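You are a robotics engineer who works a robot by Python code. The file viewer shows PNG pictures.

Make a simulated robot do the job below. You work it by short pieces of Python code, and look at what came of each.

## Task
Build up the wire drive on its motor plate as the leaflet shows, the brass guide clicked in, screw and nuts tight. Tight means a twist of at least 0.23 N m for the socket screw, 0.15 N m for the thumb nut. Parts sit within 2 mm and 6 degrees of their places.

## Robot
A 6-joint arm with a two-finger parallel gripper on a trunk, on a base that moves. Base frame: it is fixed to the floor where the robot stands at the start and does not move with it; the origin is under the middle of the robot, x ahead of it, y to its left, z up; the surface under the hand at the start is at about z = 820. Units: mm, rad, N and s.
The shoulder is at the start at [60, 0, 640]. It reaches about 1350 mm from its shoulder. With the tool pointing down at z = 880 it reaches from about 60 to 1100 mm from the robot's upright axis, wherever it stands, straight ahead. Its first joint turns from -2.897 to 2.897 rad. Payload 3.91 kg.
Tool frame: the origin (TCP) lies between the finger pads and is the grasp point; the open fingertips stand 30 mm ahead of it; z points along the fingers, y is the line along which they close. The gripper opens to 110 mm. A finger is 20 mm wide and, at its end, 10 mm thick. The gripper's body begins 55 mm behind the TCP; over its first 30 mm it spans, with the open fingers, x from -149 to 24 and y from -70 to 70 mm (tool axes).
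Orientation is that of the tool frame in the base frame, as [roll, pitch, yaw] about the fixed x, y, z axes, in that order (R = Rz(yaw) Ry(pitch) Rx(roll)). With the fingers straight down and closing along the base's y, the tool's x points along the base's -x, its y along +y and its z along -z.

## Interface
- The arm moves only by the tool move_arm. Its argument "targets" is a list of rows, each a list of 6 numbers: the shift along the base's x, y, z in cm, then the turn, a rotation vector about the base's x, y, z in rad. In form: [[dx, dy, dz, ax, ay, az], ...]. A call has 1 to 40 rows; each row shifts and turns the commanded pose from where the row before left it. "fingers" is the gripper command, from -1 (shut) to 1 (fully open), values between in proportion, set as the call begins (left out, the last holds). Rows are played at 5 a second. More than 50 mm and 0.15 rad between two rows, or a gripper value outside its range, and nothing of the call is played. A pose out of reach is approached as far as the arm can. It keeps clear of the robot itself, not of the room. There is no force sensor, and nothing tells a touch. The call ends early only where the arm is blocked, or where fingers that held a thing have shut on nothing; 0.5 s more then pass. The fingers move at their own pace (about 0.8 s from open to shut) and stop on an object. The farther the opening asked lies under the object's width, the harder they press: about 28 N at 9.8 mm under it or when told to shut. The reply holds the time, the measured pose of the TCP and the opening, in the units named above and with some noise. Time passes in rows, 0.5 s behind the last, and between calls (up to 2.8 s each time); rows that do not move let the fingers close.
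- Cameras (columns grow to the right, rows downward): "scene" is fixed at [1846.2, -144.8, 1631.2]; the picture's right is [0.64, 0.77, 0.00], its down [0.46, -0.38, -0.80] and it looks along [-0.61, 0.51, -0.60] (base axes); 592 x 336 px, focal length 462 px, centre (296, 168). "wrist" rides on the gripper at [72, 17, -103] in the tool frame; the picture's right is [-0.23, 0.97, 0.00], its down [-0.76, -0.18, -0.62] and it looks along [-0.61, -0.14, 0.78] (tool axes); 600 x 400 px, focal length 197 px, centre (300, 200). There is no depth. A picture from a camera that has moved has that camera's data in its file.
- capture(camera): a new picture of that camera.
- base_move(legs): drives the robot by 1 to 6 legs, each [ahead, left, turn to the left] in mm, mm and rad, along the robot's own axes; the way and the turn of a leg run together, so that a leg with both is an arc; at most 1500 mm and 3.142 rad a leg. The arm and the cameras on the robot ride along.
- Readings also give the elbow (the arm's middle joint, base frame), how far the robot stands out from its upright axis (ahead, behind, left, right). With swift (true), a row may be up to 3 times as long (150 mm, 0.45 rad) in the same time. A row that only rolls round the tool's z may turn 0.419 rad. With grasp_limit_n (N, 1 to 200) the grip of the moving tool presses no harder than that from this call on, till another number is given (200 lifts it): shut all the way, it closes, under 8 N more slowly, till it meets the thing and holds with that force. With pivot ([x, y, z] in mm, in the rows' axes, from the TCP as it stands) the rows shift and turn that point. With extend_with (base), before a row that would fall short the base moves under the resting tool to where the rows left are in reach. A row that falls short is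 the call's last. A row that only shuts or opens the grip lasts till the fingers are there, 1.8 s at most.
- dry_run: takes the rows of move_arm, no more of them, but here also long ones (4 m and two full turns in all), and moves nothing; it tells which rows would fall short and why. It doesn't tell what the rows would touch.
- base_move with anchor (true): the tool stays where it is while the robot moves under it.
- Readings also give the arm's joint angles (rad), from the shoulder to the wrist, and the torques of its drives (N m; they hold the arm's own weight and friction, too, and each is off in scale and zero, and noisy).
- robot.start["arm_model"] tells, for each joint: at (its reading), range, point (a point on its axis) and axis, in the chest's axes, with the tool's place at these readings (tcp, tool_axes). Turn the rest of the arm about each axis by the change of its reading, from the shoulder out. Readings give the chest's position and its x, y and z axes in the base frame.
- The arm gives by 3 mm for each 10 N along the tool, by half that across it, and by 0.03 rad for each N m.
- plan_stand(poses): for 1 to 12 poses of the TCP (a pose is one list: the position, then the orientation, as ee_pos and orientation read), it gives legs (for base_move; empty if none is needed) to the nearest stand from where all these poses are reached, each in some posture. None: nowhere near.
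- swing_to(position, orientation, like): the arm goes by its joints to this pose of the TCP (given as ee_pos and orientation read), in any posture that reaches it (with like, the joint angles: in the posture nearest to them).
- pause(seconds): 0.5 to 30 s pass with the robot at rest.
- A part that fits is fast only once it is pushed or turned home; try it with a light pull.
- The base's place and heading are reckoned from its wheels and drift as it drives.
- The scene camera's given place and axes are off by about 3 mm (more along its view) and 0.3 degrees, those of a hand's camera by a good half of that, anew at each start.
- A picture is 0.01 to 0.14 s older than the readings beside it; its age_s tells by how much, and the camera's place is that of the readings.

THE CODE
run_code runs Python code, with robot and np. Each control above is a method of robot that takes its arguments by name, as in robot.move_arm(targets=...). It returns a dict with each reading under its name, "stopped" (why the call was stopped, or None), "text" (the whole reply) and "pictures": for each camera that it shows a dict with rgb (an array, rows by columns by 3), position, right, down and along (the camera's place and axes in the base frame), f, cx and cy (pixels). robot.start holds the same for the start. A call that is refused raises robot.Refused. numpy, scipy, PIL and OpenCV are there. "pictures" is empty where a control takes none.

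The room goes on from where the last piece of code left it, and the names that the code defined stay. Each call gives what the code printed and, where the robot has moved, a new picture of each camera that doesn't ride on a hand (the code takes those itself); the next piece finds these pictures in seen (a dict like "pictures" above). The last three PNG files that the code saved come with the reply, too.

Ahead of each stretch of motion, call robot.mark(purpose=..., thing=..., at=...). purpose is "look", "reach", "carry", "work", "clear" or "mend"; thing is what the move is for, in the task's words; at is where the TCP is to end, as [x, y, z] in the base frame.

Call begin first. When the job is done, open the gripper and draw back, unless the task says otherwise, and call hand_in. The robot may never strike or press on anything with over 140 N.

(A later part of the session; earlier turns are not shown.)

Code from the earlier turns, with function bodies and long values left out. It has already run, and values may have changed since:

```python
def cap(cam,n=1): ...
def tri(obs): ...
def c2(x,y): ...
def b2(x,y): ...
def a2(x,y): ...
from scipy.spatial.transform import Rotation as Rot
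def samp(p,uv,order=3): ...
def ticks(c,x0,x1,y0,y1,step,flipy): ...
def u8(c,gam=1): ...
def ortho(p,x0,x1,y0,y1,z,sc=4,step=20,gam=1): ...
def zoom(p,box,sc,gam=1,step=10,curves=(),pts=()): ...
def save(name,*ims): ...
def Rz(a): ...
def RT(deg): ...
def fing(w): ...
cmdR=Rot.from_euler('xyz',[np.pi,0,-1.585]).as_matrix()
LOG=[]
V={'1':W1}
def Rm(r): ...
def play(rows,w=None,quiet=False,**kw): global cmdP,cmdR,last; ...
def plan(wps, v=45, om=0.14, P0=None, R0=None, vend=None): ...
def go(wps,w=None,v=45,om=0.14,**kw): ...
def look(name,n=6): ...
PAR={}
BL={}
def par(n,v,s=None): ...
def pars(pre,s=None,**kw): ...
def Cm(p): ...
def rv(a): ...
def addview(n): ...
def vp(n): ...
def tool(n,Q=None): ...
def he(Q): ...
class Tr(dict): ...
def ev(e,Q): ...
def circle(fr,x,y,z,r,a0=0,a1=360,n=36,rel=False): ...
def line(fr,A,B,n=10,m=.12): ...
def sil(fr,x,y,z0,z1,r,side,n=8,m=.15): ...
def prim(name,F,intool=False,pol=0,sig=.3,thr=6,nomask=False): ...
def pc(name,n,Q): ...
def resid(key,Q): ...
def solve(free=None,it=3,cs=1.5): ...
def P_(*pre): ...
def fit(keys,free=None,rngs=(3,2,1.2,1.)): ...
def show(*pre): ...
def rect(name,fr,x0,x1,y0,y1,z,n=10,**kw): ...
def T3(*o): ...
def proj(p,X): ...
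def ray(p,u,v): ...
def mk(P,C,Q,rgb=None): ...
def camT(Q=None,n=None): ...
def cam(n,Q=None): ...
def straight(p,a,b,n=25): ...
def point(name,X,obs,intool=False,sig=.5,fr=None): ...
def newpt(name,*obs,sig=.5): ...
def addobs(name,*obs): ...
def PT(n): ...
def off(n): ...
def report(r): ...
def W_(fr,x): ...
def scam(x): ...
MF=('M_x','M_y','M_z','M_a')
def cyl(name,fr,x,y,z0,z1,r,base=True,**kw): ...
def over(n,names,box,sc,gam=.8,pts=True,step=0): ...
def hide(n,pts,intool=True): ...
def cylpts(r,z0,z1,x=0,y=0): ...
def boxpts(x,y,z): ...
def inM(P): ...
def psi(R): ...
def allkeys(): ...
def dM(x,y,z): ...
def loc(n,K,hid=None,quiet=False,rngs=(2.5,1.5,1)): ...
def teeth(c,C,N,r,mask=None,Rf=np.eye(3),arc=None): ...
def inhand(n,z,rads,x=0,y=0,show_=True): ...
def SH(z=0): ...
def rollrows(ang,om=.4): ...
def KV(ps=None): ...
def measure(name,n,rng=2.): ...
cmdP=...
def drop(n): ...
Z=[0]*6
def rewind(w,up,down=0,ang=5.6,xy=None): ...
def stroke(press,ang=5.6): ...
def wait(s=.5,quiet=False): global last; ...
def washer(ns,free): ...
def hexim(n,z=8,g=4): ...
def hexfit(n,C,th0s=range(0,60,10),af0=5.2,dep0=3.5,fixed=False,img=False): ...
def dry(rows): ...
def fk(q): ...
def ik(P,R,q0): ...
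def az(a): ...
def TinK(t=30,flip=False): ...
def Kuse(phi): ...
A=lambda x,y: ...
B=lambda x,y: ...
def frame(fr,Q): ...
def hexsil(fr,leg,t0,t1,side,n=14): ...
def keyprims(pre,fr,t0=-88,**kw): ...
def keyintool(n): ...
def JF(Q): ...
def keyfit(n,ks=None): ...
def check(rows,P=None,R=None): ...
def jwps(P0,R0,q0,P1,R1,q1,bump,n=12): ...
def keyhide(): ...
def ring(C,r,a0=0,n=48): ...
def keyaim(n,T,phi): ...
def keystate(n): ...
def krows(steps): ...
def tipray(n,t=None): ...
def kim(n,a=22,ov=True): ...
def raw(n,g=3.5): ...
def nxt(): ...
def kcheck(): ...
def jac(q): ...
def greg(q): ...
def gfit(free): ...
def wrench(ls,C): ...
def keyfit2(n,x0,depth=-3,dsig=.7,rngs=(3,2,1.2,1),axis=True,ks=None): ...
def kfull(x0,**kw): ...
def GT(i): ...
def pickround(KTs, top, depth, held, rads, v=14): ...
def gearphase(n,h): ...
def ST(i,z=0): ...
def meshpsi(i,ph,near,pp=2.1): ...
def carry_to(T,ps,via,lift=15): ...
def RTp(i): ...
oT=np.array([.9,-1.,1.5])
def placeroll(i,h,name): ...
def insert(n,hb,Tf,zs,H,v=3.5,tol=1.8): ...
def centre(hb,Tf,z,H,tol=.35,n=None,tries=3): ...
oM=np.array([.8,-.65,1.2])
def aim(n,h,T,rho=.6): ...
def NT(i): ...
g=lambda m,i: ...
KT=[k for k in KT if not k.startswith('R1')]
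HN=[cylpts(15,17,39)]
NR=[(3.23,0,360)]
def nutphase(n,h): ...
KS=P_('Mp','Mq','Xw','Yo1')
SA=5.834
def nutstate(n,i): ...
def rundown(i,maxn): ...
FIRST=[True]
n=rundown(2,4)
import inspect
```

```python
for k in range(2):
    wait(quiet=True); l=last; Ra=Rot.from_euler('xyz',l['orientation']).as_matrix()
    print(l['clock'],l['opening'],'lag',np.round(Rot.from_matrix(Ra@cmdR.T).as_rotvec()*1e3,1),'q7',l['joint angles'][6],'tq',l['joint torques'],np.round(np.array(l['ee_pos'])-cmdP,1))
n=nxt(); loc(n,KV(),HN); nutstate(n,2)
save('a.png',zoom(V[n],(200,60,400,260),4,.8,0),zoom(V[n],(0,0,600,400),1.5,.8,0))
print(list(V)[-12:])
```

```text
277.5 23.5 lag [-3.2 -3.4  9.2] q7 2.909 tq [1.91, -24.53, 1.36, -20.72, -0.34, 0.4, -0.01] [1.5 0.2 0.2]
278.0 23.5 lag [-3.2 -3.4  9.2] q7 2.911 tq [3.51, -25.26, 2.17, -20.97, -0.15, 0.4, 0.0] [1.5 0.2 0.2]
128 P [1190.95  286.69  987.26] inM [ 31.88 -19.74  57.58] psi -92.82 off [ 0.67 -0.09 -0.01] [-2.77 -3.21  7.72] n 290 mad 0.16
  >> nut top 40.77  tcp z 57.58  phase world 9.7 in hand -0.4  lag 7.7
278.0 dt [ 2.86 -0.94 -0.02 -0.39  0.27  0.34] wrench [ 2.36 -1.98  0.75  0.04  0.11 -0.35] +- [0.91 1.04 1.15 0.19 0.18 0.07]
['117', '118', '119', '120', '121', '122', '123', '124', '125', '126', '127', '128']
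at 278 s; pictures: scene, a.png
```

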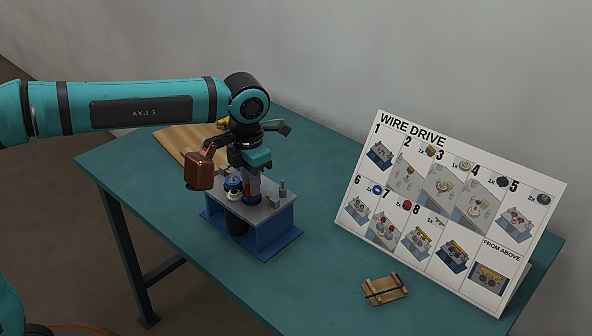

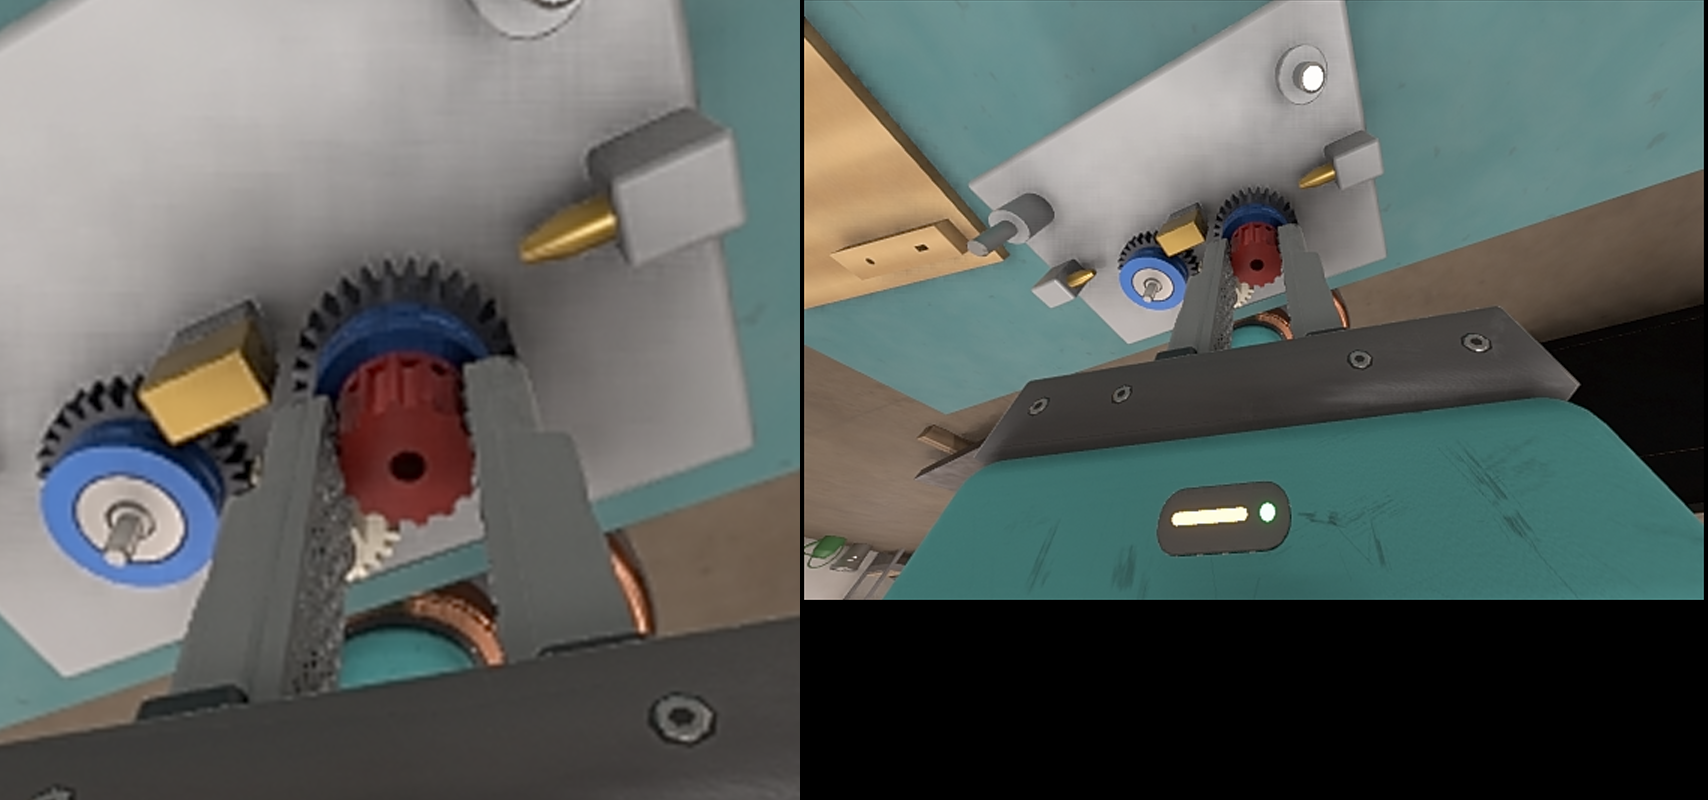

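```python
KT=[k for k in KT if not k.startswith('N1')]; print(KT)
robot.mark(purpose='clear',thing='first thumb nut',at=(cmdP+[0,0,45]).tolist())
play(np.vstack([Z,plan([(cmdP+[0,0,18],None),(cmdP+[-4,2,48],np.array([0,0,.2]))],v=22)]),w=33)
T=NT(2)+[0,0,50]-oT
tot=np.radians(195.4-psi(cmdR))
rows=plan([([1020,352,1040],np.array([0,0,tot*.33])),(T+[14,-5,40],np.array([0,0,tot*.65])),(T,np.array([0,0,tot*.02]))],om=.147)
print(len(rows),tot); dry(rows)
```

```text
['T_S', 'T_E', 'T_W', 'B_S', 'B_W', 'A_h1', 'A_h2', 'A_N', 'N2i']
t 279.6 cmd [1186.29  288.78 1035.27] err [ 1.91  0.22 -0.27] mrad [-5.03 -0.14  4.16] open 32.6 q7 2.719 tq [2.32, -25.27, 1.4, -20.48, 0.16, 0.21, -0.17] 
36 4.838129861090605
every row is in reach
at 280 s; pictures: scene
```

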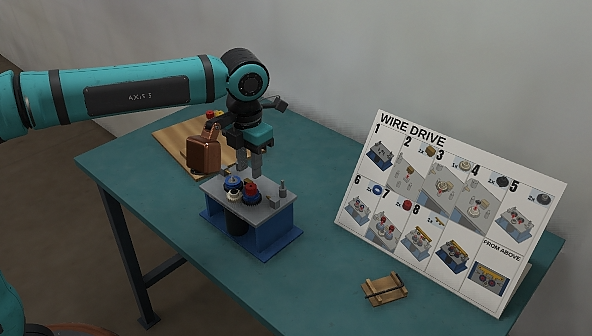

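```python
robot.mark(purpose='reach',thing='second thumb nut',at=(NT(2)+[0,0,19]).tolist())
play(np.vstack([rows,Z]),w=43)
n=nxt(); loc(n,KT)
save('a.png',over(n,KT,(0,0,600,300),2.5))
save('b.png',over(n,['N2i'],(230,70,370,210),6))
print(NT(2),psi(cmdR))
```

```text
t 288.0 cmd [662.81 487.79 898.09] err [-0.61 -0.99 -0.19] mrad [ 0.48 -4.01 -3.78] open 42.5 q7 -1.382 tq [0.82, -51.89, 0.51, -21.26, 0.56, -0.06, -0.48] 
129 P [661.89 487.73 897.58] inM [-467.76  246.15  -32.11] psi -164.80 off [-0.93 -0.07 -0.51] [ 0.74 -3.27 -3.44] n 115 mad 0.12
[663.71 486.79 849.59] -164.59999999999837
at 288 s; pictures: scene, a.png, b.png
```

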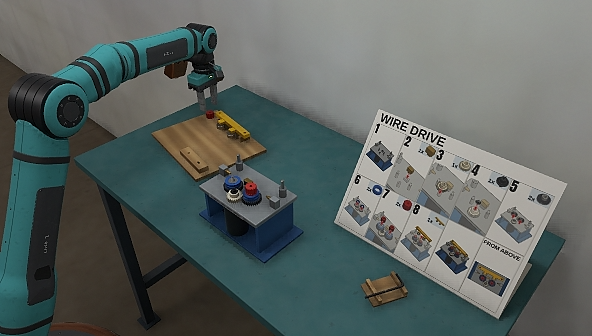

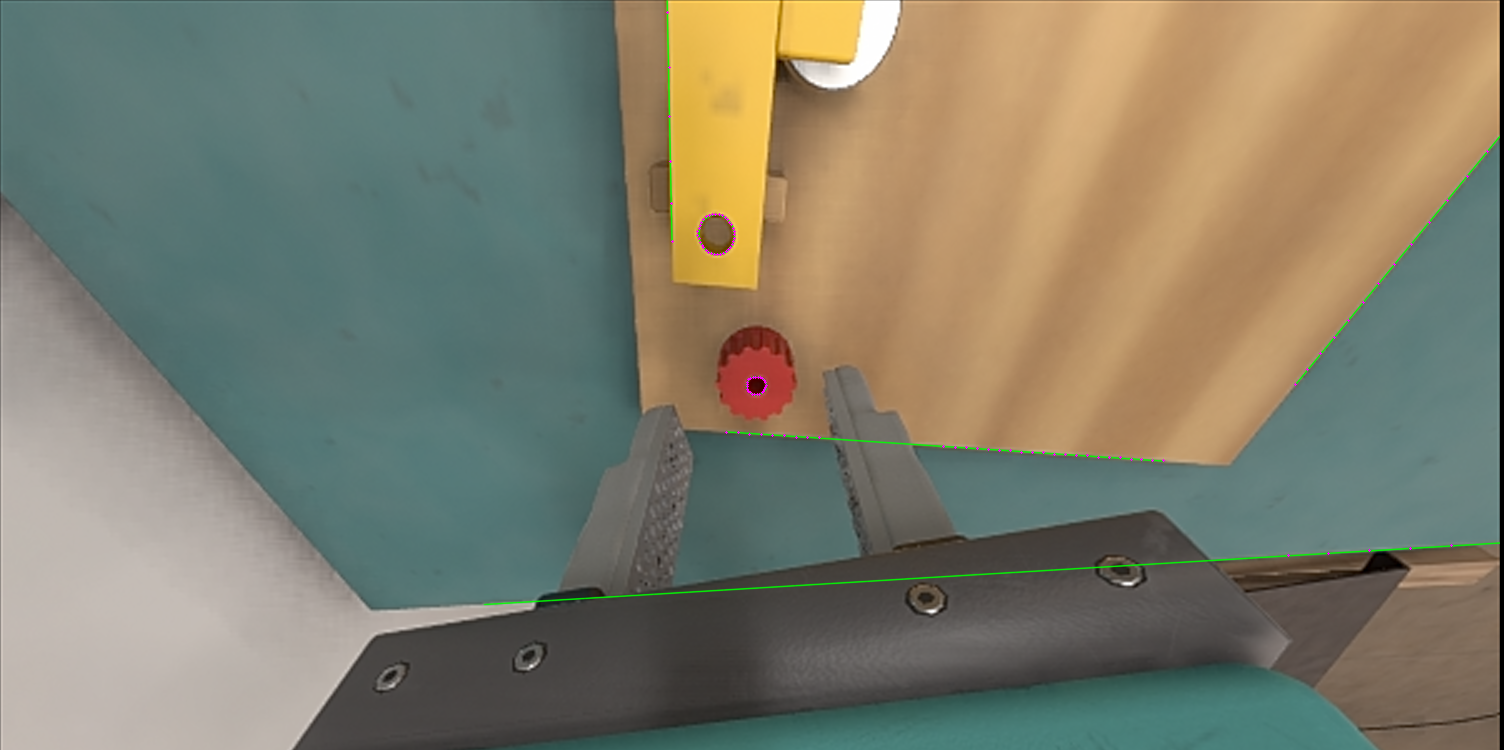

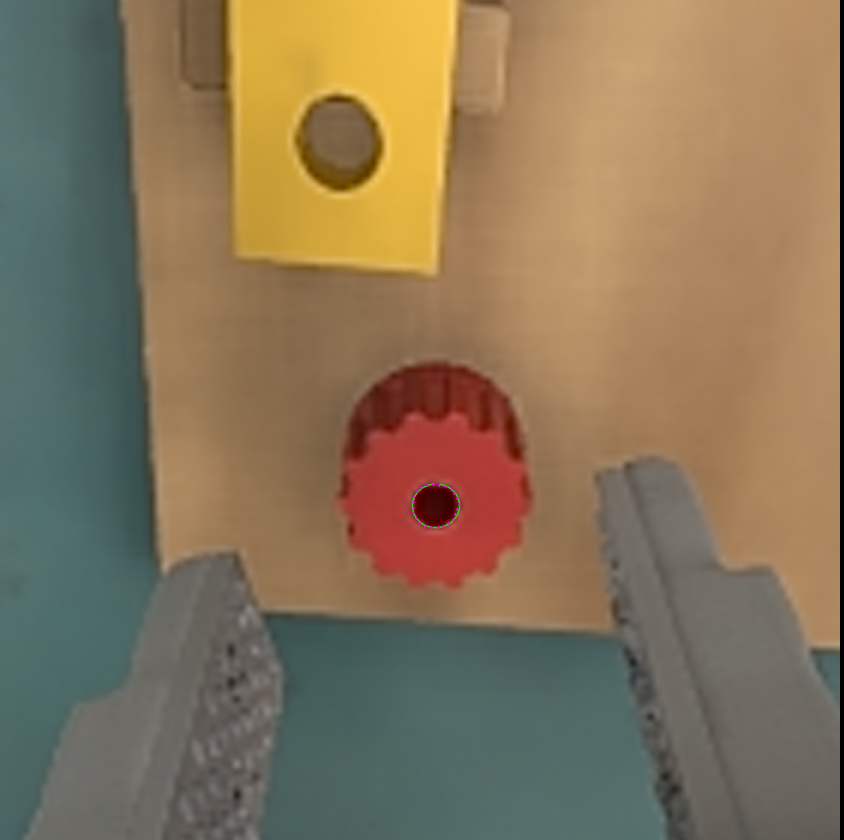

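```python
hh=teeth(cam(n),NT(2),14,12.7,V[n]['mask'])@[1,-1,0]; ph=np.degrees(np.angle(hh))/14
print(ph,abs(hh),(ph-psi(tool(n)[1])+12.857)%25.714-12.857)
print(HN,NR,KS, KV())
print({k:round(PAR[k],2) for k in PAR if k.startswith('A_') or k.startswith('N')})
```

```text
-10.742029536302256 6.649265145846451 -0.22900913013970126
[[[np.float64(15.0), np.float64(0.0), 17], [np.float64(15.0), np.float64(0.0), 39], [np.float64(14.440796831157765), np.float64(4.05750993605978), 17], [np.float64(14.440796831157765), np.float64(4.05750993605978), 39], [np.float64(12.804881749170153), np.float64(7.8124902169390955), 17], [np.float64(12.804881749170153), np.float64(7.8124902169390955), 39], [np.float64(10.214229273744404), np.float64(10.984967926370238), 17], [np.float64(10.214229273744404), np.float64(10.984967926370238), 39], [np.float64(6.861999548030789), np.float64(13.338401785927175), 17], [np.float64(6.861999548030789), np.float64(13.338401785927175), 39], [np.float64(2.998136236736801), np.float64(14.697318772686591), 17], [np.float64(2.998136236736801), np.float64(14.697318772686591), 39], [np.float64(-1.0892693791177144), np.float64(14.960397461956568), 17], [np.float64(-1.0892693791177144), np.float64(14.960397461956568), 39], [np.float64(-5.095458609835505), np.float64(14.108022595511152), 17], [np.float64(-5.095458609835505), np.float64(14.108022595511152), 39], [np.float64(-8.721728293710033), np.float64(12.20374760353138), 17], [np.float64(-8.721728293710033), np.float64(12.20374760353138), 39], [np.float64(-11.697702230968078), np.float64(9.389556033998863), 17], [np.float64(-11.697702230968078), np.float64(9.389556033998863), 39], [np.float64(-13.801490547462093), np.float64(5.875275199368495), 17], [np.float64(-13.801490547462093), np.float64(5.875275199368495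), 39], [np.float64(-14.876233897437848), np.float64(1.9229313634971867), 17], [np.float64(-14.876233897437848), np.float64(1.9229313634971867), 39], [np.float64(-14.841798962628868), np.float64(-2.1727870472986215), 17], [np.float64(-14.841798962628868), np.float64(-2.1727870472986215), 39], [np.float64(-13.700753226323695), np.float64(-6.1065015378185965), 17], [np.float64(-13.700753226323695), np.float64(-6.1065015378185965), 39], [np.float64(-11.538173540727097), np.float64(-9.58491269360682), 17], [np.float64(-11.538173540727097), np.float64(-9.58491269360682), 39], [np.float64(-8.515302760913675), np.float64(-12.348668709216227), 17], [np.float64(-8.515302760913675), np.float64(-12.348668709216227), 39], [np.float64(-4.857527409426384), np.float64(-14.191702768402084), 17], [np.float64(-4.857527409426384), np.float64(-14.191702768402084), 39], [np.float64(-0.8375727619271914), np.float64(-14.976597473006933), 17], [np.float64(-0.8375727619271914), np.float64(-14.976597473006933), 39], [np.float64(3.244831664586072), np.float64(-14.64483074222777), 17], [np.float64(3.244831664586072), np.float64(-14.64483074222777), 39], [np.float64(7.0853000712065155), np.float64(-13.221139243687018), 17], [np.float64(7.0853000712065155), np.float64(-13.221139243687018), 39], [np.float64(10.3974855108914), np.float64(-10.811674017043032), 17], [np.float64(10.3974855108914), np.float64(-10.811674017043032), 39], [np.float64(12.93443003781872), np.float64(-7.5960858076230835), 17], [np.float64(12.93443003781872), np.float64(-7.5960858076230835), 39], [np.float64(14.506977996170514), np.float64(-3.8141302309470966), 17], [np.float64(14.506977996170514), np.float64(-3.8141302309470966), 39], [np.float64(14.997879545751227), np.float64(0.2522085072652457), 17], [np.float64(14.997879545751227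), np.float64(0.2522085072652457), 39]]] [(3.23, 0, 360)] ['Mp1l', 'Mp1r', 'Mp1b', 'Mq1l', 'Mq1r', 'Mq1b', 'Mp2l', 'Mp2r', 'Mp2b', 'Mq2l', 'Mq2r', 'Mq2b', 'Xw0', 'Xw1', 'Xw2', 'Yo1'] ['T_E', 'B_S', 'Mp1l', 'Mp1r', 'Mp1b', 'Mq1l', 'Mq1r', 'Mq1b', 'Mp2l', 'Mp2r', 'Mp2b', 'Mq2l', 'Mq2r', 'Mq2b', 'Xw0', 'Xw1', 'Xw2', 'Yo1', 'MeS', 'MeE']
{'A_x': np.float64(784.9), 'A_y': np.float64(495.69), 'A_z': np.float64(863.55), 'A_a': np.float64(-2.34), 'A_d': np.float64(75.01), 'A_h': np.float64(4.38), 'A_L': np.float64(85.75), 'A_W': np.float64(11.04), 'N_z': np.float64(849.59), 'N_h': np.float64(3.23), 'N1x': np.float64(791.93), 'N1y': np.float64(415.54), 'N2x': np.float64(663.71), 'N2y': np.float64(486.79), 'Nz': np.float64(40.77)}
at 288 s; pictures: none, as the robot has not moved
```

```python
n,h,im=pickround(KT,lambda:NT(2),11,('N2',HN),NR)
nutphase(n,h)
save('a.png',im,zoom(V[n],(150,0,450,260),3,.8,0))
```

```text
130 P [661.89 487.73 897.57] inM [-467.76  246.15  -32.11] psi -164.80 off [-0.93 -0.07 -0.52] [ 0.72 -3.26 -3.45] n 115 mad 0.12
  point inM [-467.66  246.16  -62.11] to go (M) [  1.59  -1.17 -28.18]
t 289.1 cmd [663.94 487.21 869.31] err [ 0.26 -0.61  0.09] mrad [ 1.01 -5.94 -3.78] open 42.5 q7 -1.384 tq [0.47, -50.85, 1.24, -20.98, 0.32, -0.15, -0.3] 
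131 P [664.53 486.77 869.03] inM [-465.26  244.87  -60.65] psi -164.77 off [ 0.59 -0.45 -0.27] [ 0.01 -4.08 -3.04] n 93 mad 0.10
  point inM [-465.14  244.85  -90.65] to go (M) [-0.93  0.15 -0.45]
t 289.8 cmd [662.92 487.46 868.26] err [-0.32  0.54  0.64] mrad [-0.92 -6.47 -3.79] open 23.3 q7 -1.381 tq [0.41, -50.62, 1.8, -20.37, 0.62, -0.06, -0.41] 
132 P [662.74 487.33 867.92] inM [-466.96  245.65  -61.77] psi -164.80 off [-0.18 -0.13 -0.34] [-0.46 -5.5  -3.41] n 67 mad 0.12
in hand [-0.18  0.09 18.33] [np.float64(3.25)] ['0.08']
  nut phase in hand -0.22 amp 4.5
at 290 s; pictures: scene, a.png
```

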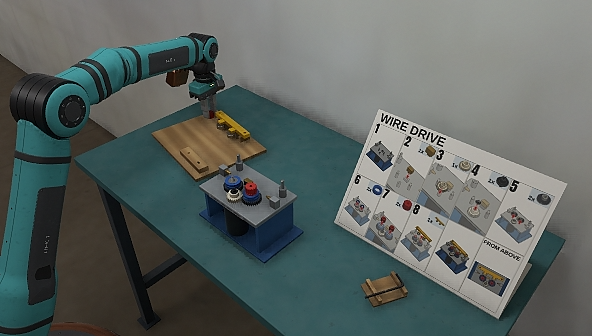

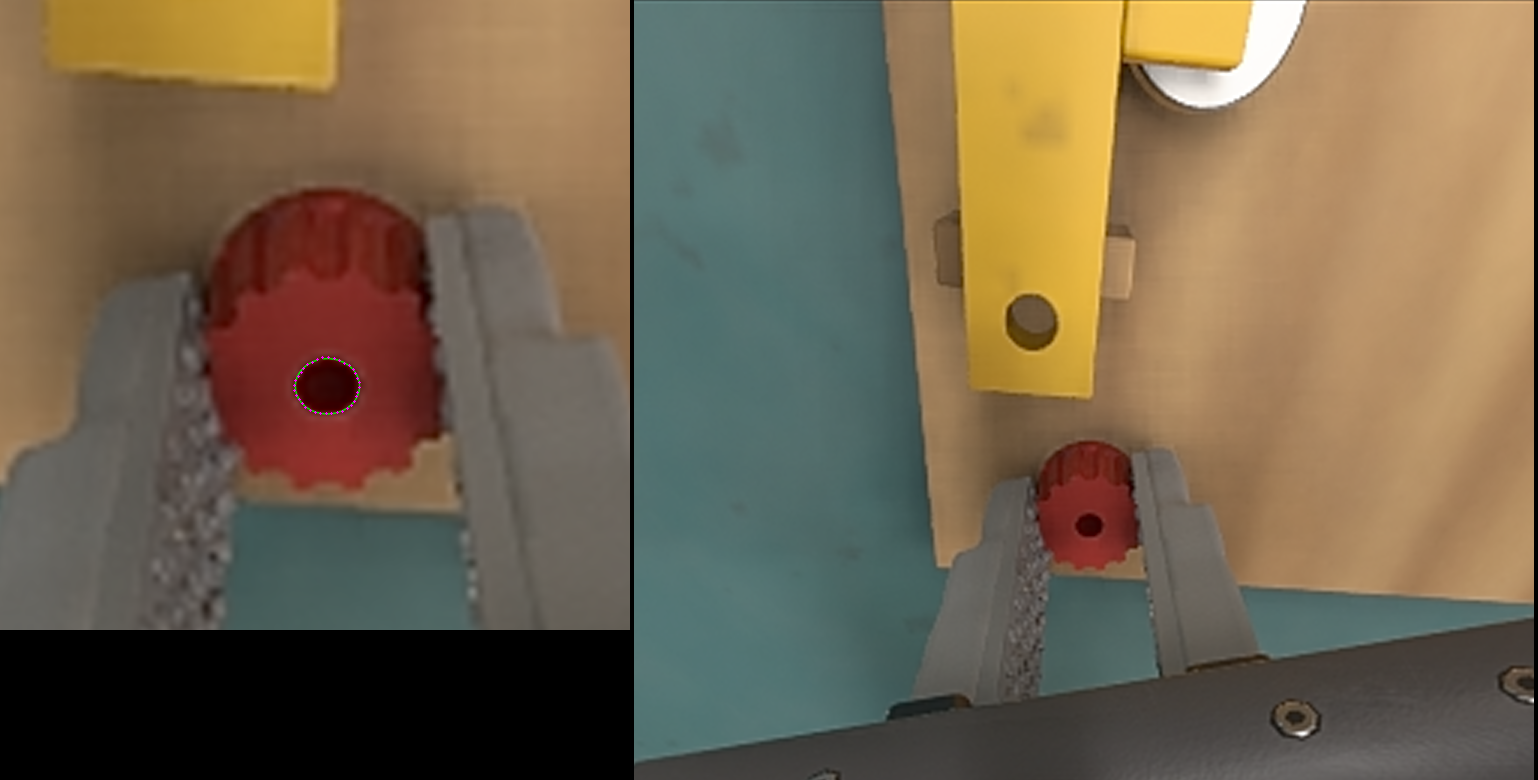

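```python
hb=np.array([h[0],h[1],h[2]+18.2]); hN2=h.copy()
T=ST(1,37.5)-RT(247.1)@hb-oM
robot.mark(purpose='carry',thing='second thumb nut',at=(ST(1,25.5)-RT(247.1)@hb).tolist())
carry_to(T,247.1,[([695,468,945],.1),([1040,310,1032],.85),(T+[-14,4,14],1)])
KS=P_('Mp','Mq','Xw')
n=nxt(); loc(n,KV(),HN)
h,im=inhand(n,h[2],NR); hb=np.array([h[0],h[1],h[2]+18.2])
print(aim(n,hb,ST(1,37.5))-cmdP)
save('a.png',over(n,KV(),(0,0,600,300),2.5)); save('b.png',im)
```

```text
t 294.3 cmd [1126.9   278.96 1002.51] err [-1.3   0.74  0.39] mrad [-2.33 -2.92 -4.11] open 23.4 q7 -2.911 tq [0.93, -22.46, 1.4, -21.56, 0.49, 0.02, -0.33] 
133 P [1126.58  279.7  1002.81] inM [-32.86 -18.58  73.12] psi -113.04 off [-0.32  0.74  0.29] [-3.63 -1.2  -2.4 ] n 221 mad 0.11
in hand [-0.1   0.04 18.33] [np.float64(3.24)] ['0.08']
  point inM [-32.85 -18.83  36.59] to go (M) [ 0.91 -1.48  0.91]
[ 0.64 -0.8   0.54]
at 294 s; pictures: scene, a.png, b.png
```

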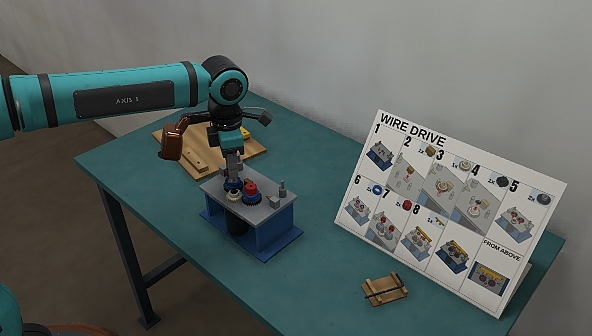

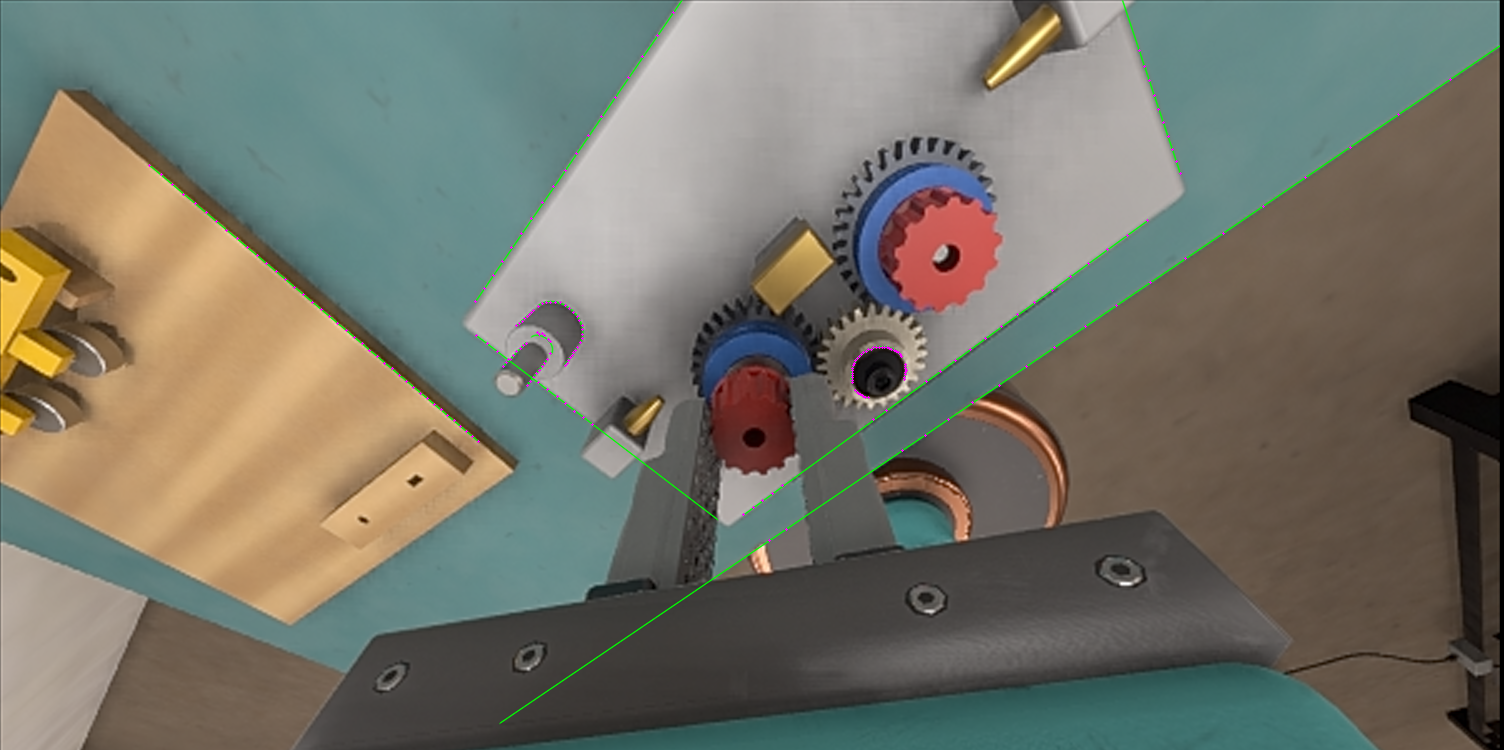

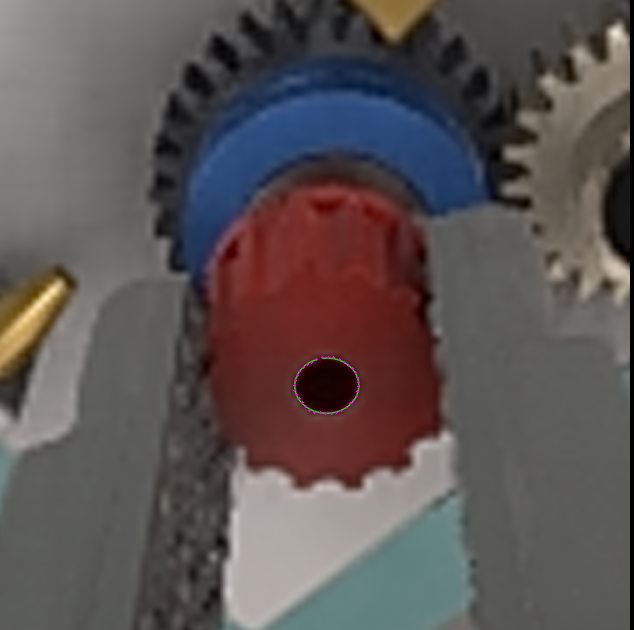

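```python
Tf=lambda z:ST(1,z)
n=centre(hb,Tf,36.5,HN,tol=.45,n=n,tries=2)
n,ok=insert(n,hb,Tf,[30,25.5],HN); print(ok)
wrench([last],ST(1,30))
save('a.png',zoom(V[n],(200,60,400,220),5,.8,0))
```

```text
point inM [-32.85 -18.83  36.59] to go (M) [ 0.91 -1.48 -0.09]
t 294.8 cmd [1127.45  278.28 1002.51] err [-0.45  0.72 -0.81] mrad [-1.54 -1.07 -4.12] open 23.4 q7 -2.913 tq [1.0, -21.96, 2.26, -22.7, 0.23, 0.08, -0.44] 
134 P [1126.9   278.8  1002.53] inM [-32.66 -19.52  72.84] psi -113.09 off [-0.55  0.52  0.01] [-3.02 -0.51 -3.29] n 225 mad 0.10
  point inM [-32.67 -19.74  36.31] to go (M) [ 0.73 -0.57  0.19]
  point inM [-32.67 -19.74  36.31] to go (M) [ 0.73 -0.57 -6.31]
t 295.7 cmd [1127.71  278.27  995.73] err [ 1.09  0.23 -0.53] mrad [-4.17 -2.13 -4.11] open 23.4 q7 -2.915 tq [0.79, -21.25, 1.4, -21.75, 0.15, -0.1, -0.45] 
135 P [1127.79  278.96  995.64] inM [-31.76 -19.47  65.96] psi -113.09 off [ 0.08  0.69 -0.08] [-4.69 -0.15 -3.26] n 213 mad 0.09
   short by -0.57
  point inM [-31.79 -19.75  29.43] to go (M) [-0.15 -0.56 -3.93]
t 296.3 cmd [1127.71  278.27  991.28] err [-0.11 -0.07  1.22] mrad [-3.38 -0.29 -4.11] open 23.4 q7 -2.915 tq [1.31, -18.74, 2.03, -20.65, 0.24, -0.67, -0.26] 
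136 P [1127.69  278.36  992.55] inM [-31.93 -20.06  62.86] psi -113.06 off [-0.02  0.08  1.26] [-2.41 -0.05 -2.77] n 212 mad 0.09
   short by 0.83
True
296.3 dt [ 0.63  3.55  0.34 -0.07 -0.8   0.08] wrench [ 1.19  3.67 -3.08 -0.05  0.04 -0.07] +- [0.9  1.03 1.17 0.19 0.18 0.07]
at 296 s; pictures: scene, a.png
```

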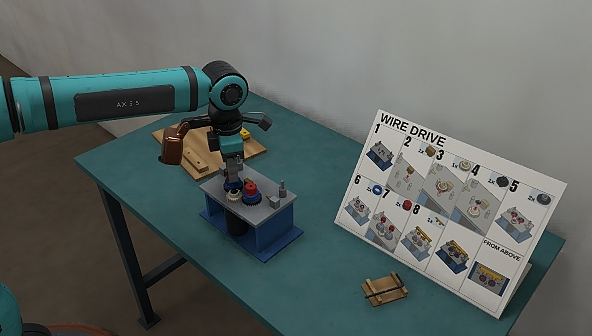

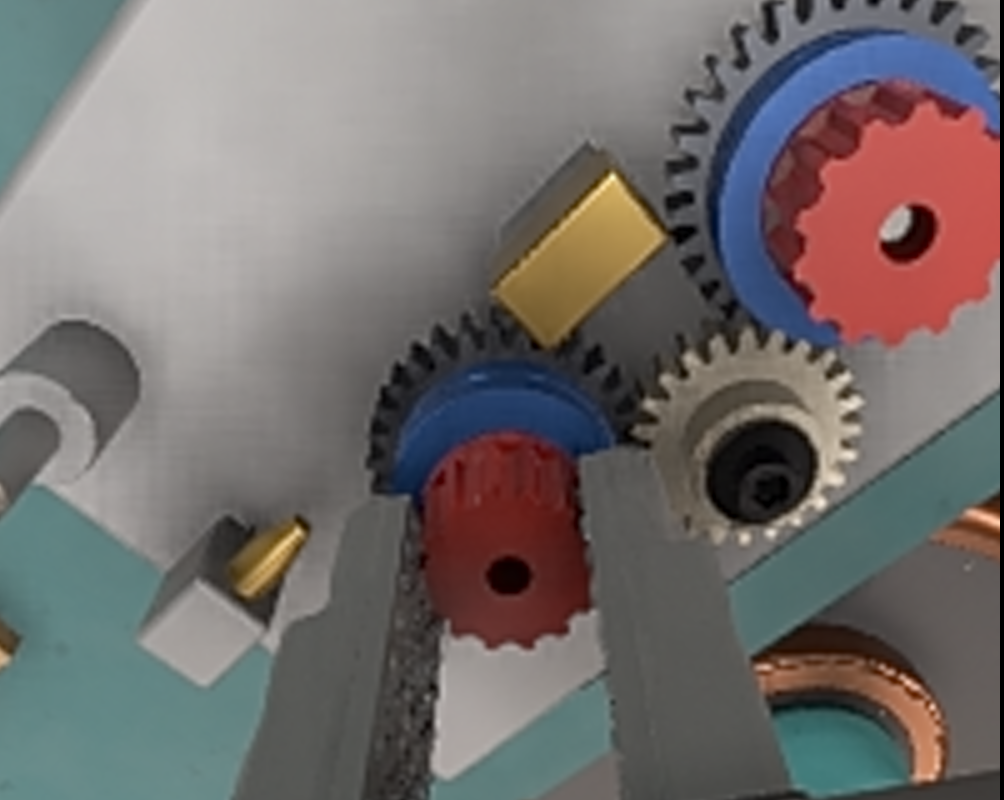

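```python
robot.mark(purpose='work',thing='second thumb nut',at=ST(1,59.5).tolist())
nutstate(n,1)
xy=(ST(1)[:2]-oM[:2]*.5-cmdP[:2]); print(xy)
play(np.vstack([np.r_[xy,-1.2,0,0,-.1],rollrows(-SA+.1)]))
n=nxt(); loc(n,KV(),HN); nutstate(n,1)
save('a.png',zoom(V[n],(200,60,400,220),5,.8,0))
```

```text
>> nut top 44.53  tcp z 62.86  phase world -10.8 in hand -0.6  lag -2.8
296.3 dt [ 0.63  3.55  0.34 -0.07 -0.8   0.08] wrench [ 1.19  3.67 -3.08 -0.05  0.04 -0.07] +- [0.9  1.03 1.17 0.19 0.18 0.07]
[-0.39  0.16]
t 300.3 cmd [1127.32  278.43  990.08] err [-0.32 -0.63  1.02] mrad [-2.7  -5.74  6.71] open 23.4 q7 2.915 tq [2.11, -18.12, 2.33, -19.11, 0.39, -1.03, -0.45] 
137 P [1127.46  278.3   991.58] inM [-32.17 -20.09  61.89] psi -86.60 off [ 0.14 -0.13  1.5 ] [-1.32 -5.14  9.8 ] n 231 mad 0.09
  >> nut top 43.55  tcp z 61.89  phase world -8.2 in hand 1.2  lag 9.8
300.3 dt [ 1.43  4.05  1.88  0.16 -1.16 -0.11] wrench [ 1.21  4.45 -5.32  0.06  0.16  0.11] +- [0.9  1.04 1.17 0.19 0.18 0.07]
at 300 s; pictures: scene, a.png
```

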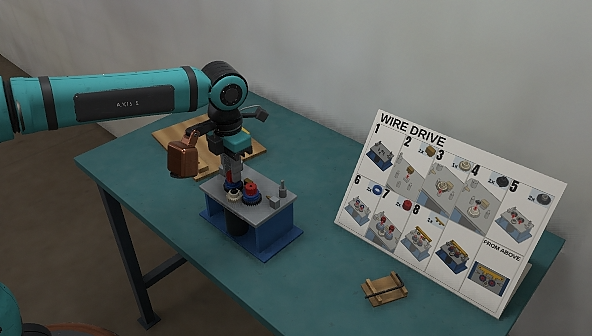

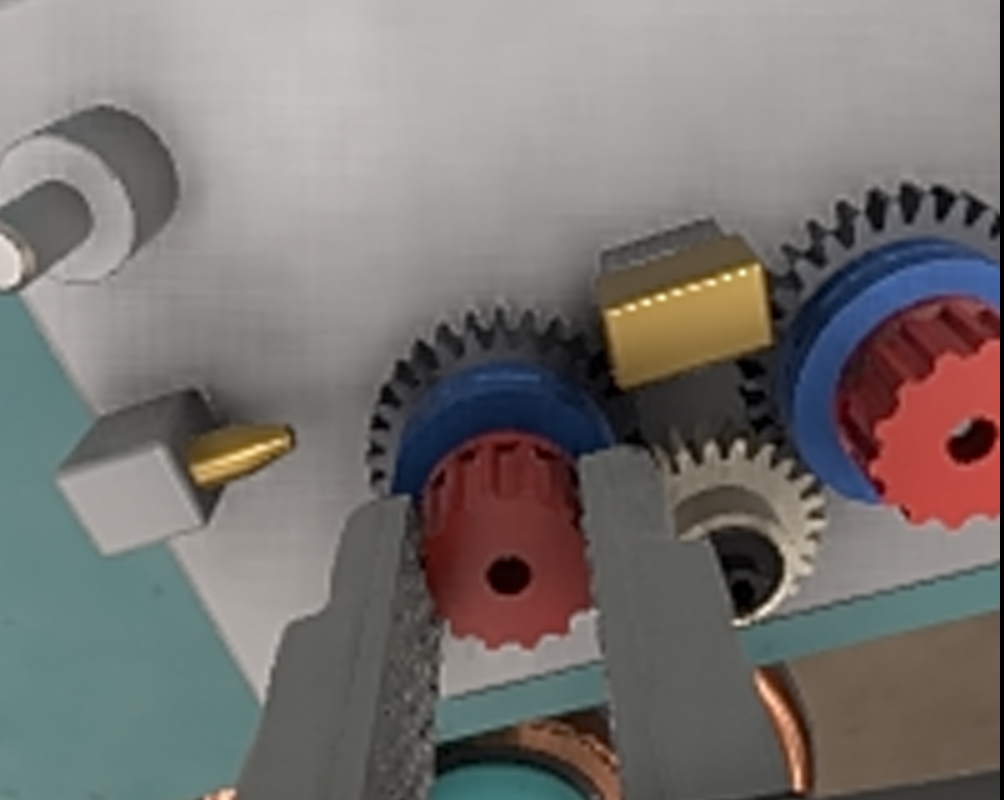

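```python
def stroke(i,lift,ang=SA,dz=-.9):
    xy=ST(i)[:2]-oM[:2]*.5-cmdP[:2]
    play(np.vstack([Z,np.r_[xy,lift,0,0,.1],rollrows(ang-.1)]),w=33)
    n=nxt(); loc(n,KV(),HN,quiet=True); z0,p0=nutstate(n,i)
    play(np.vstack([Z,[0,0,dz,0,0,-.1],rollrows(-ang+.1)]),w=0)
    n=nxt(); loc(n,KV(),HN,quiet=True); z1,p1=nutstate(n,i)
    return n,z1,(p1-p0+12.857)%25.714-12.857
n,z1,dp=stroke(1,1.3)
if last['joint torques'][6]<-.2 and z1<43.1: n,z1,dp=stroke(1,0)
save('a.png',zoom(V[n],(200,60,440,220),5,.8,0))
```

```text
t 304.8 cmd [1127.32  278.43  991.38] err [ 1.48  0.07 -0.38] mrad [-1.15 -0.16 -0.12] open 33.5 q7 -2.916 tq [1.41, -22.87, 1.82, -20.37, 0.28, 0.09, -0.19] 
  >> nut top 43.59  tcp z 61.18  phase world -8.9 in hand 1.4  lag -3.3
304.8 dt [ 0.73 -0.6   0.6  -0.03 -0.04  0.15] wrench [ 0.44 -0.42 -0.32  0.07  0.03 -0.16] +- [0.91 1.04 1.17 0.19 0.18 0.07]
t 309.4 cmd [1127.32  278.43  990.48] err [ 0.08  0.77 -0.88] mrad [ 2.27 -5.49 -1.31] open 23.2 q7 2.92 tq [-1.07, -21.89, 1.91, -22.08, 0.55, 0.1, -0.45] 
  >> nut top 42.61  tcp z 60.38  phase world -6.1 in hand 3.6  lag 4.6
309.4 dt [-1.75  0.26 -1.11  0.32 -0.03 -0.1 ] wrench [-1.82  0.95  1.09 -0.07 -0.06  0.11] +- [0.91 1.04 1.17 0.19 0.18 0.07]
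t 314.0 cmd [1127.32  278.43  990.48] err [ 0.68 -0.13 -0.98] mrad [-1.01 -2.39 -3.12] open 33.2 q7 -2.915 tq [0.85, -21.52, 0.83, -22.05, 0.2, 0.22, -0.36] 
  >> nut top 42.70  tcp z 60.26  phase world -6.2 in hand 3.9  lag -2.6
314.0 dt [ 0.17  0.64 -1.08 -0.11  0.09 -0.02] wrench [ 0.5   0.3   0.86 -0.09  0.01  0.02] +- [0.91 1.04 1.17 0.19 0.18 0.07]
t 318.4 cmd [1127.32  278.43  989.58] err [ 0.28 -0.83 -0.88] mrad [-1.67 -6.68 -0.29] open 23.8 q7 2.92 tq [-0.52, -22.66, 0.93, -22.82, 0.75, -0.06, -0.49] 
  >> nut top 41.76  tcp z 59.19  phase world -5.1 in hand 4.7  lag 3.9
318.4 dt [-1.2  -0.52 -1.86  0.52 -0.19 -0.15] wrench [-1.92  1.49  2.4  -0.04  0.03  0.14] +- [0.91 1.05 1.17 0.19 0.18 0.07]
at 318 s; pictures: scene, a.png
```

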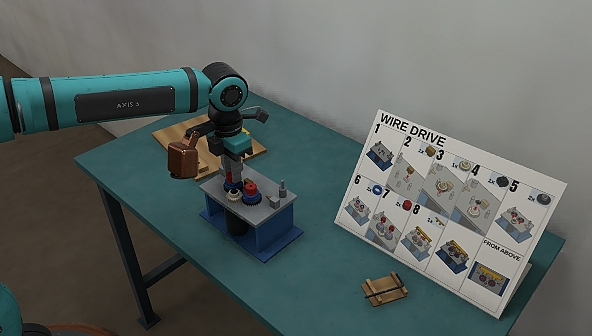

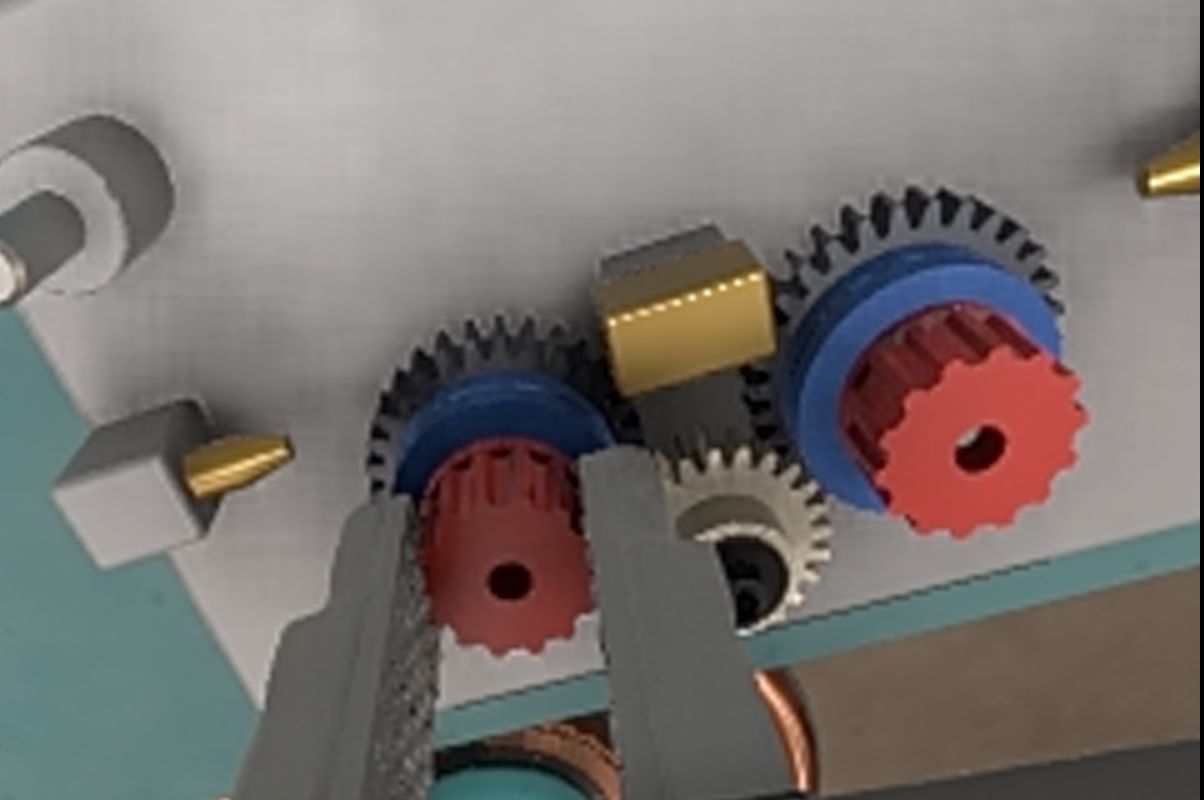

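```python
def nuttop(n,i,z0=41):
    par('Nz',z0,3); prim('Nq',circle(MF,('-' if i==1 else '')+'m_dx','m_dy','Nz','N_h',n=24),thr=4,nomask=True)
    fit([('Nq',n)],free=['Nz'],rngs=(2,1.2)); BL.pop(('Nq',n),0)
    hh=teeth(cam(n),ST(i,PAR['Nz']),14,12.7,V[n]['mask'])@[1,-1,0]
    return round(PAR['Nz'],2),round(np.degrees(np.angle(hh))/14,1)
print([nuttop(str(k),2) for k in range(133,int(n)+1)])
n,z1,dp=stroke(1,.9)
save('a.png',zoom(V[n],(200,60,440,220),5,.8,0))
```

```text
[(np.float64(40.46), np.float64(8.6)), (np.float64(40.67), np.float64(8.7)), (np.float64(40.63), np.float64(8.7)), (np.float64(40.64), np.float64(8.8)), (np.float64(40.56), np.float64(8.7)), (np.float64(40.25), np.float64(8.8)), (np.float64(40.5), np.float64(8.7)), (np.float64(40.74), np.float64(8.6)), (np.float64(40.52), np.float64(8.8))]
t 323.0 cmd [1127.32  278.43  990.48] err [ 0.48  0.07 -0.38] mrad [-2.85 -1.61  0.89] open 32.5 q7 -2.916 tq [0.62, -21.93, 1.77, -21.11, 0.24, 0.19, -0.29] 
  >> nut top 41.89  tcp z 60.29  phase world -5.2 in hand 4.8  lag 0.8
323.0 dt [-0.06  0.22 -0.14 -0.07  0.06  0.05] wrench [ 0.14 -0.07  0.03 -0.03 -0.02 -0.05] +- [0.91 1.04 1.17 0.19 0.18 0.07]
t 327.5 cmd [1127.32  278.43  989.58] err [ 0.68 -0.63 -0.88] mrad [-0.83 -3.64 -5.3 ] open 24.1 q7 2.923 tq [0.51, -20.09, 0.91, -23.39, 0.28, -0.88, -0.44] 
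  >> nut top 40.87  tcp z 59.66  phase world -3.4 in hand 6.4  lag 2.5
327.5 dt [-0.17  2.06 -2.42  0.04 -1.01 -0.1 ] wrench [ 0.69  4.98  0.97 -0.09  0.02  0.11] +- [0.91 1.04 1.17 0.19 0.18 0.07]
at 327 s; pictures: scene, a.png
```

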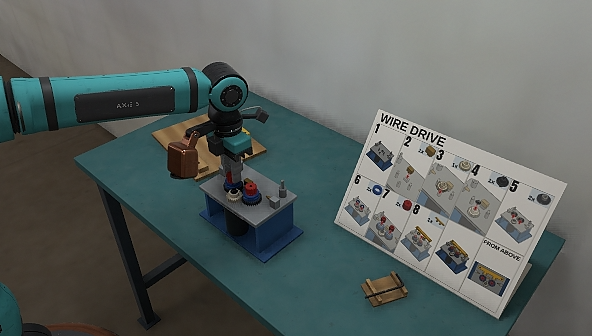

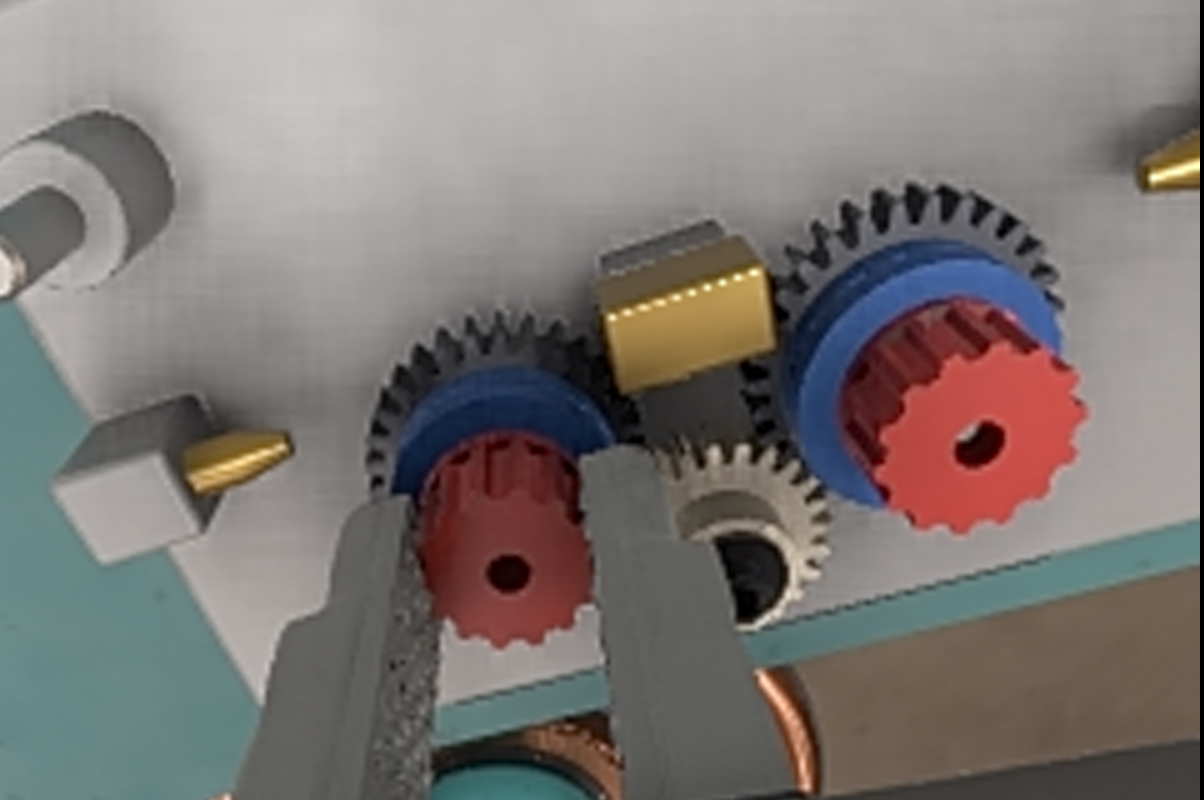

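```python
ang=np.radians(12*25.714+6.4)
play(np.vstack([Z,np.r_[0,0,.3,0,0,.1],rollrows(ang-.1)]),w=33)
n=nxt(); loc(n,KV(),HN,quiet=True); nutstate(n,1)
a1=np.radians(6.5*25.714)
play(np.vstack([Z,[0,0,-.3,0,0,-.1],rollrows(-a1+.1,om=.3)]),w=0)
n=nxt(); loc(n,KV(),HN); nutstate(n,1)
save('a.png',zoom(V[n],(180,40,440,220),5,.8,0))
```

```text
t 331.9 cmd [1127.32  278.43  989.88] err [-0.12 -0.33 -0.28] mrad [-0.25 -3.26  3.65] open 32.8 q7 -2.581 tq [1.33, -23.59, 1.17, -21.19, 0.41, -0.05, -0.1] 
  >> nut top 40.99  tcp z 60.12  phase world -4.1 in hand -0.5  lag -0.3
331.9 dt [ 0.65 -1.42 -0.2   0.05 -0.16  0.24] wrench [ 0.23 -0.01  1.09  0.08  0.02 -0.25] +- [0.91 1.04 1.17 0.19 0.18 0.07]
t 335.3 cmd [1127.32  278.43  989.58] err [ 1.68  1.27 -1.18] mrad [ 0.97 -2.37  1.81] open 23.2 q7 0.333 tq [-1.1, -23.39, 0.22, -20.2, 0.76, 0.29, -0.18] 
145 P [1128.63  279.33  989.25] inM [-30.88 -19.21  59.56] psi 61.30 off [ 1.31  0.9  -0.34] [-0.3   0.58 11.14] n 222 mad 0.15
  >> nut top 40.88  tcp z 59.56  phase world -10.9 in hand 5.0  lag 11.1
335.3 dt [-1.78 -0.91  1.09  0.53  0.49  0.16] wrench [-3.   -1.87 -0.44  0.02 -0.07 -0.17] +- [0.91 1.04 1.17 0.19 0.18 0.07]
at 335 s; pictures: scene, a.png
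```

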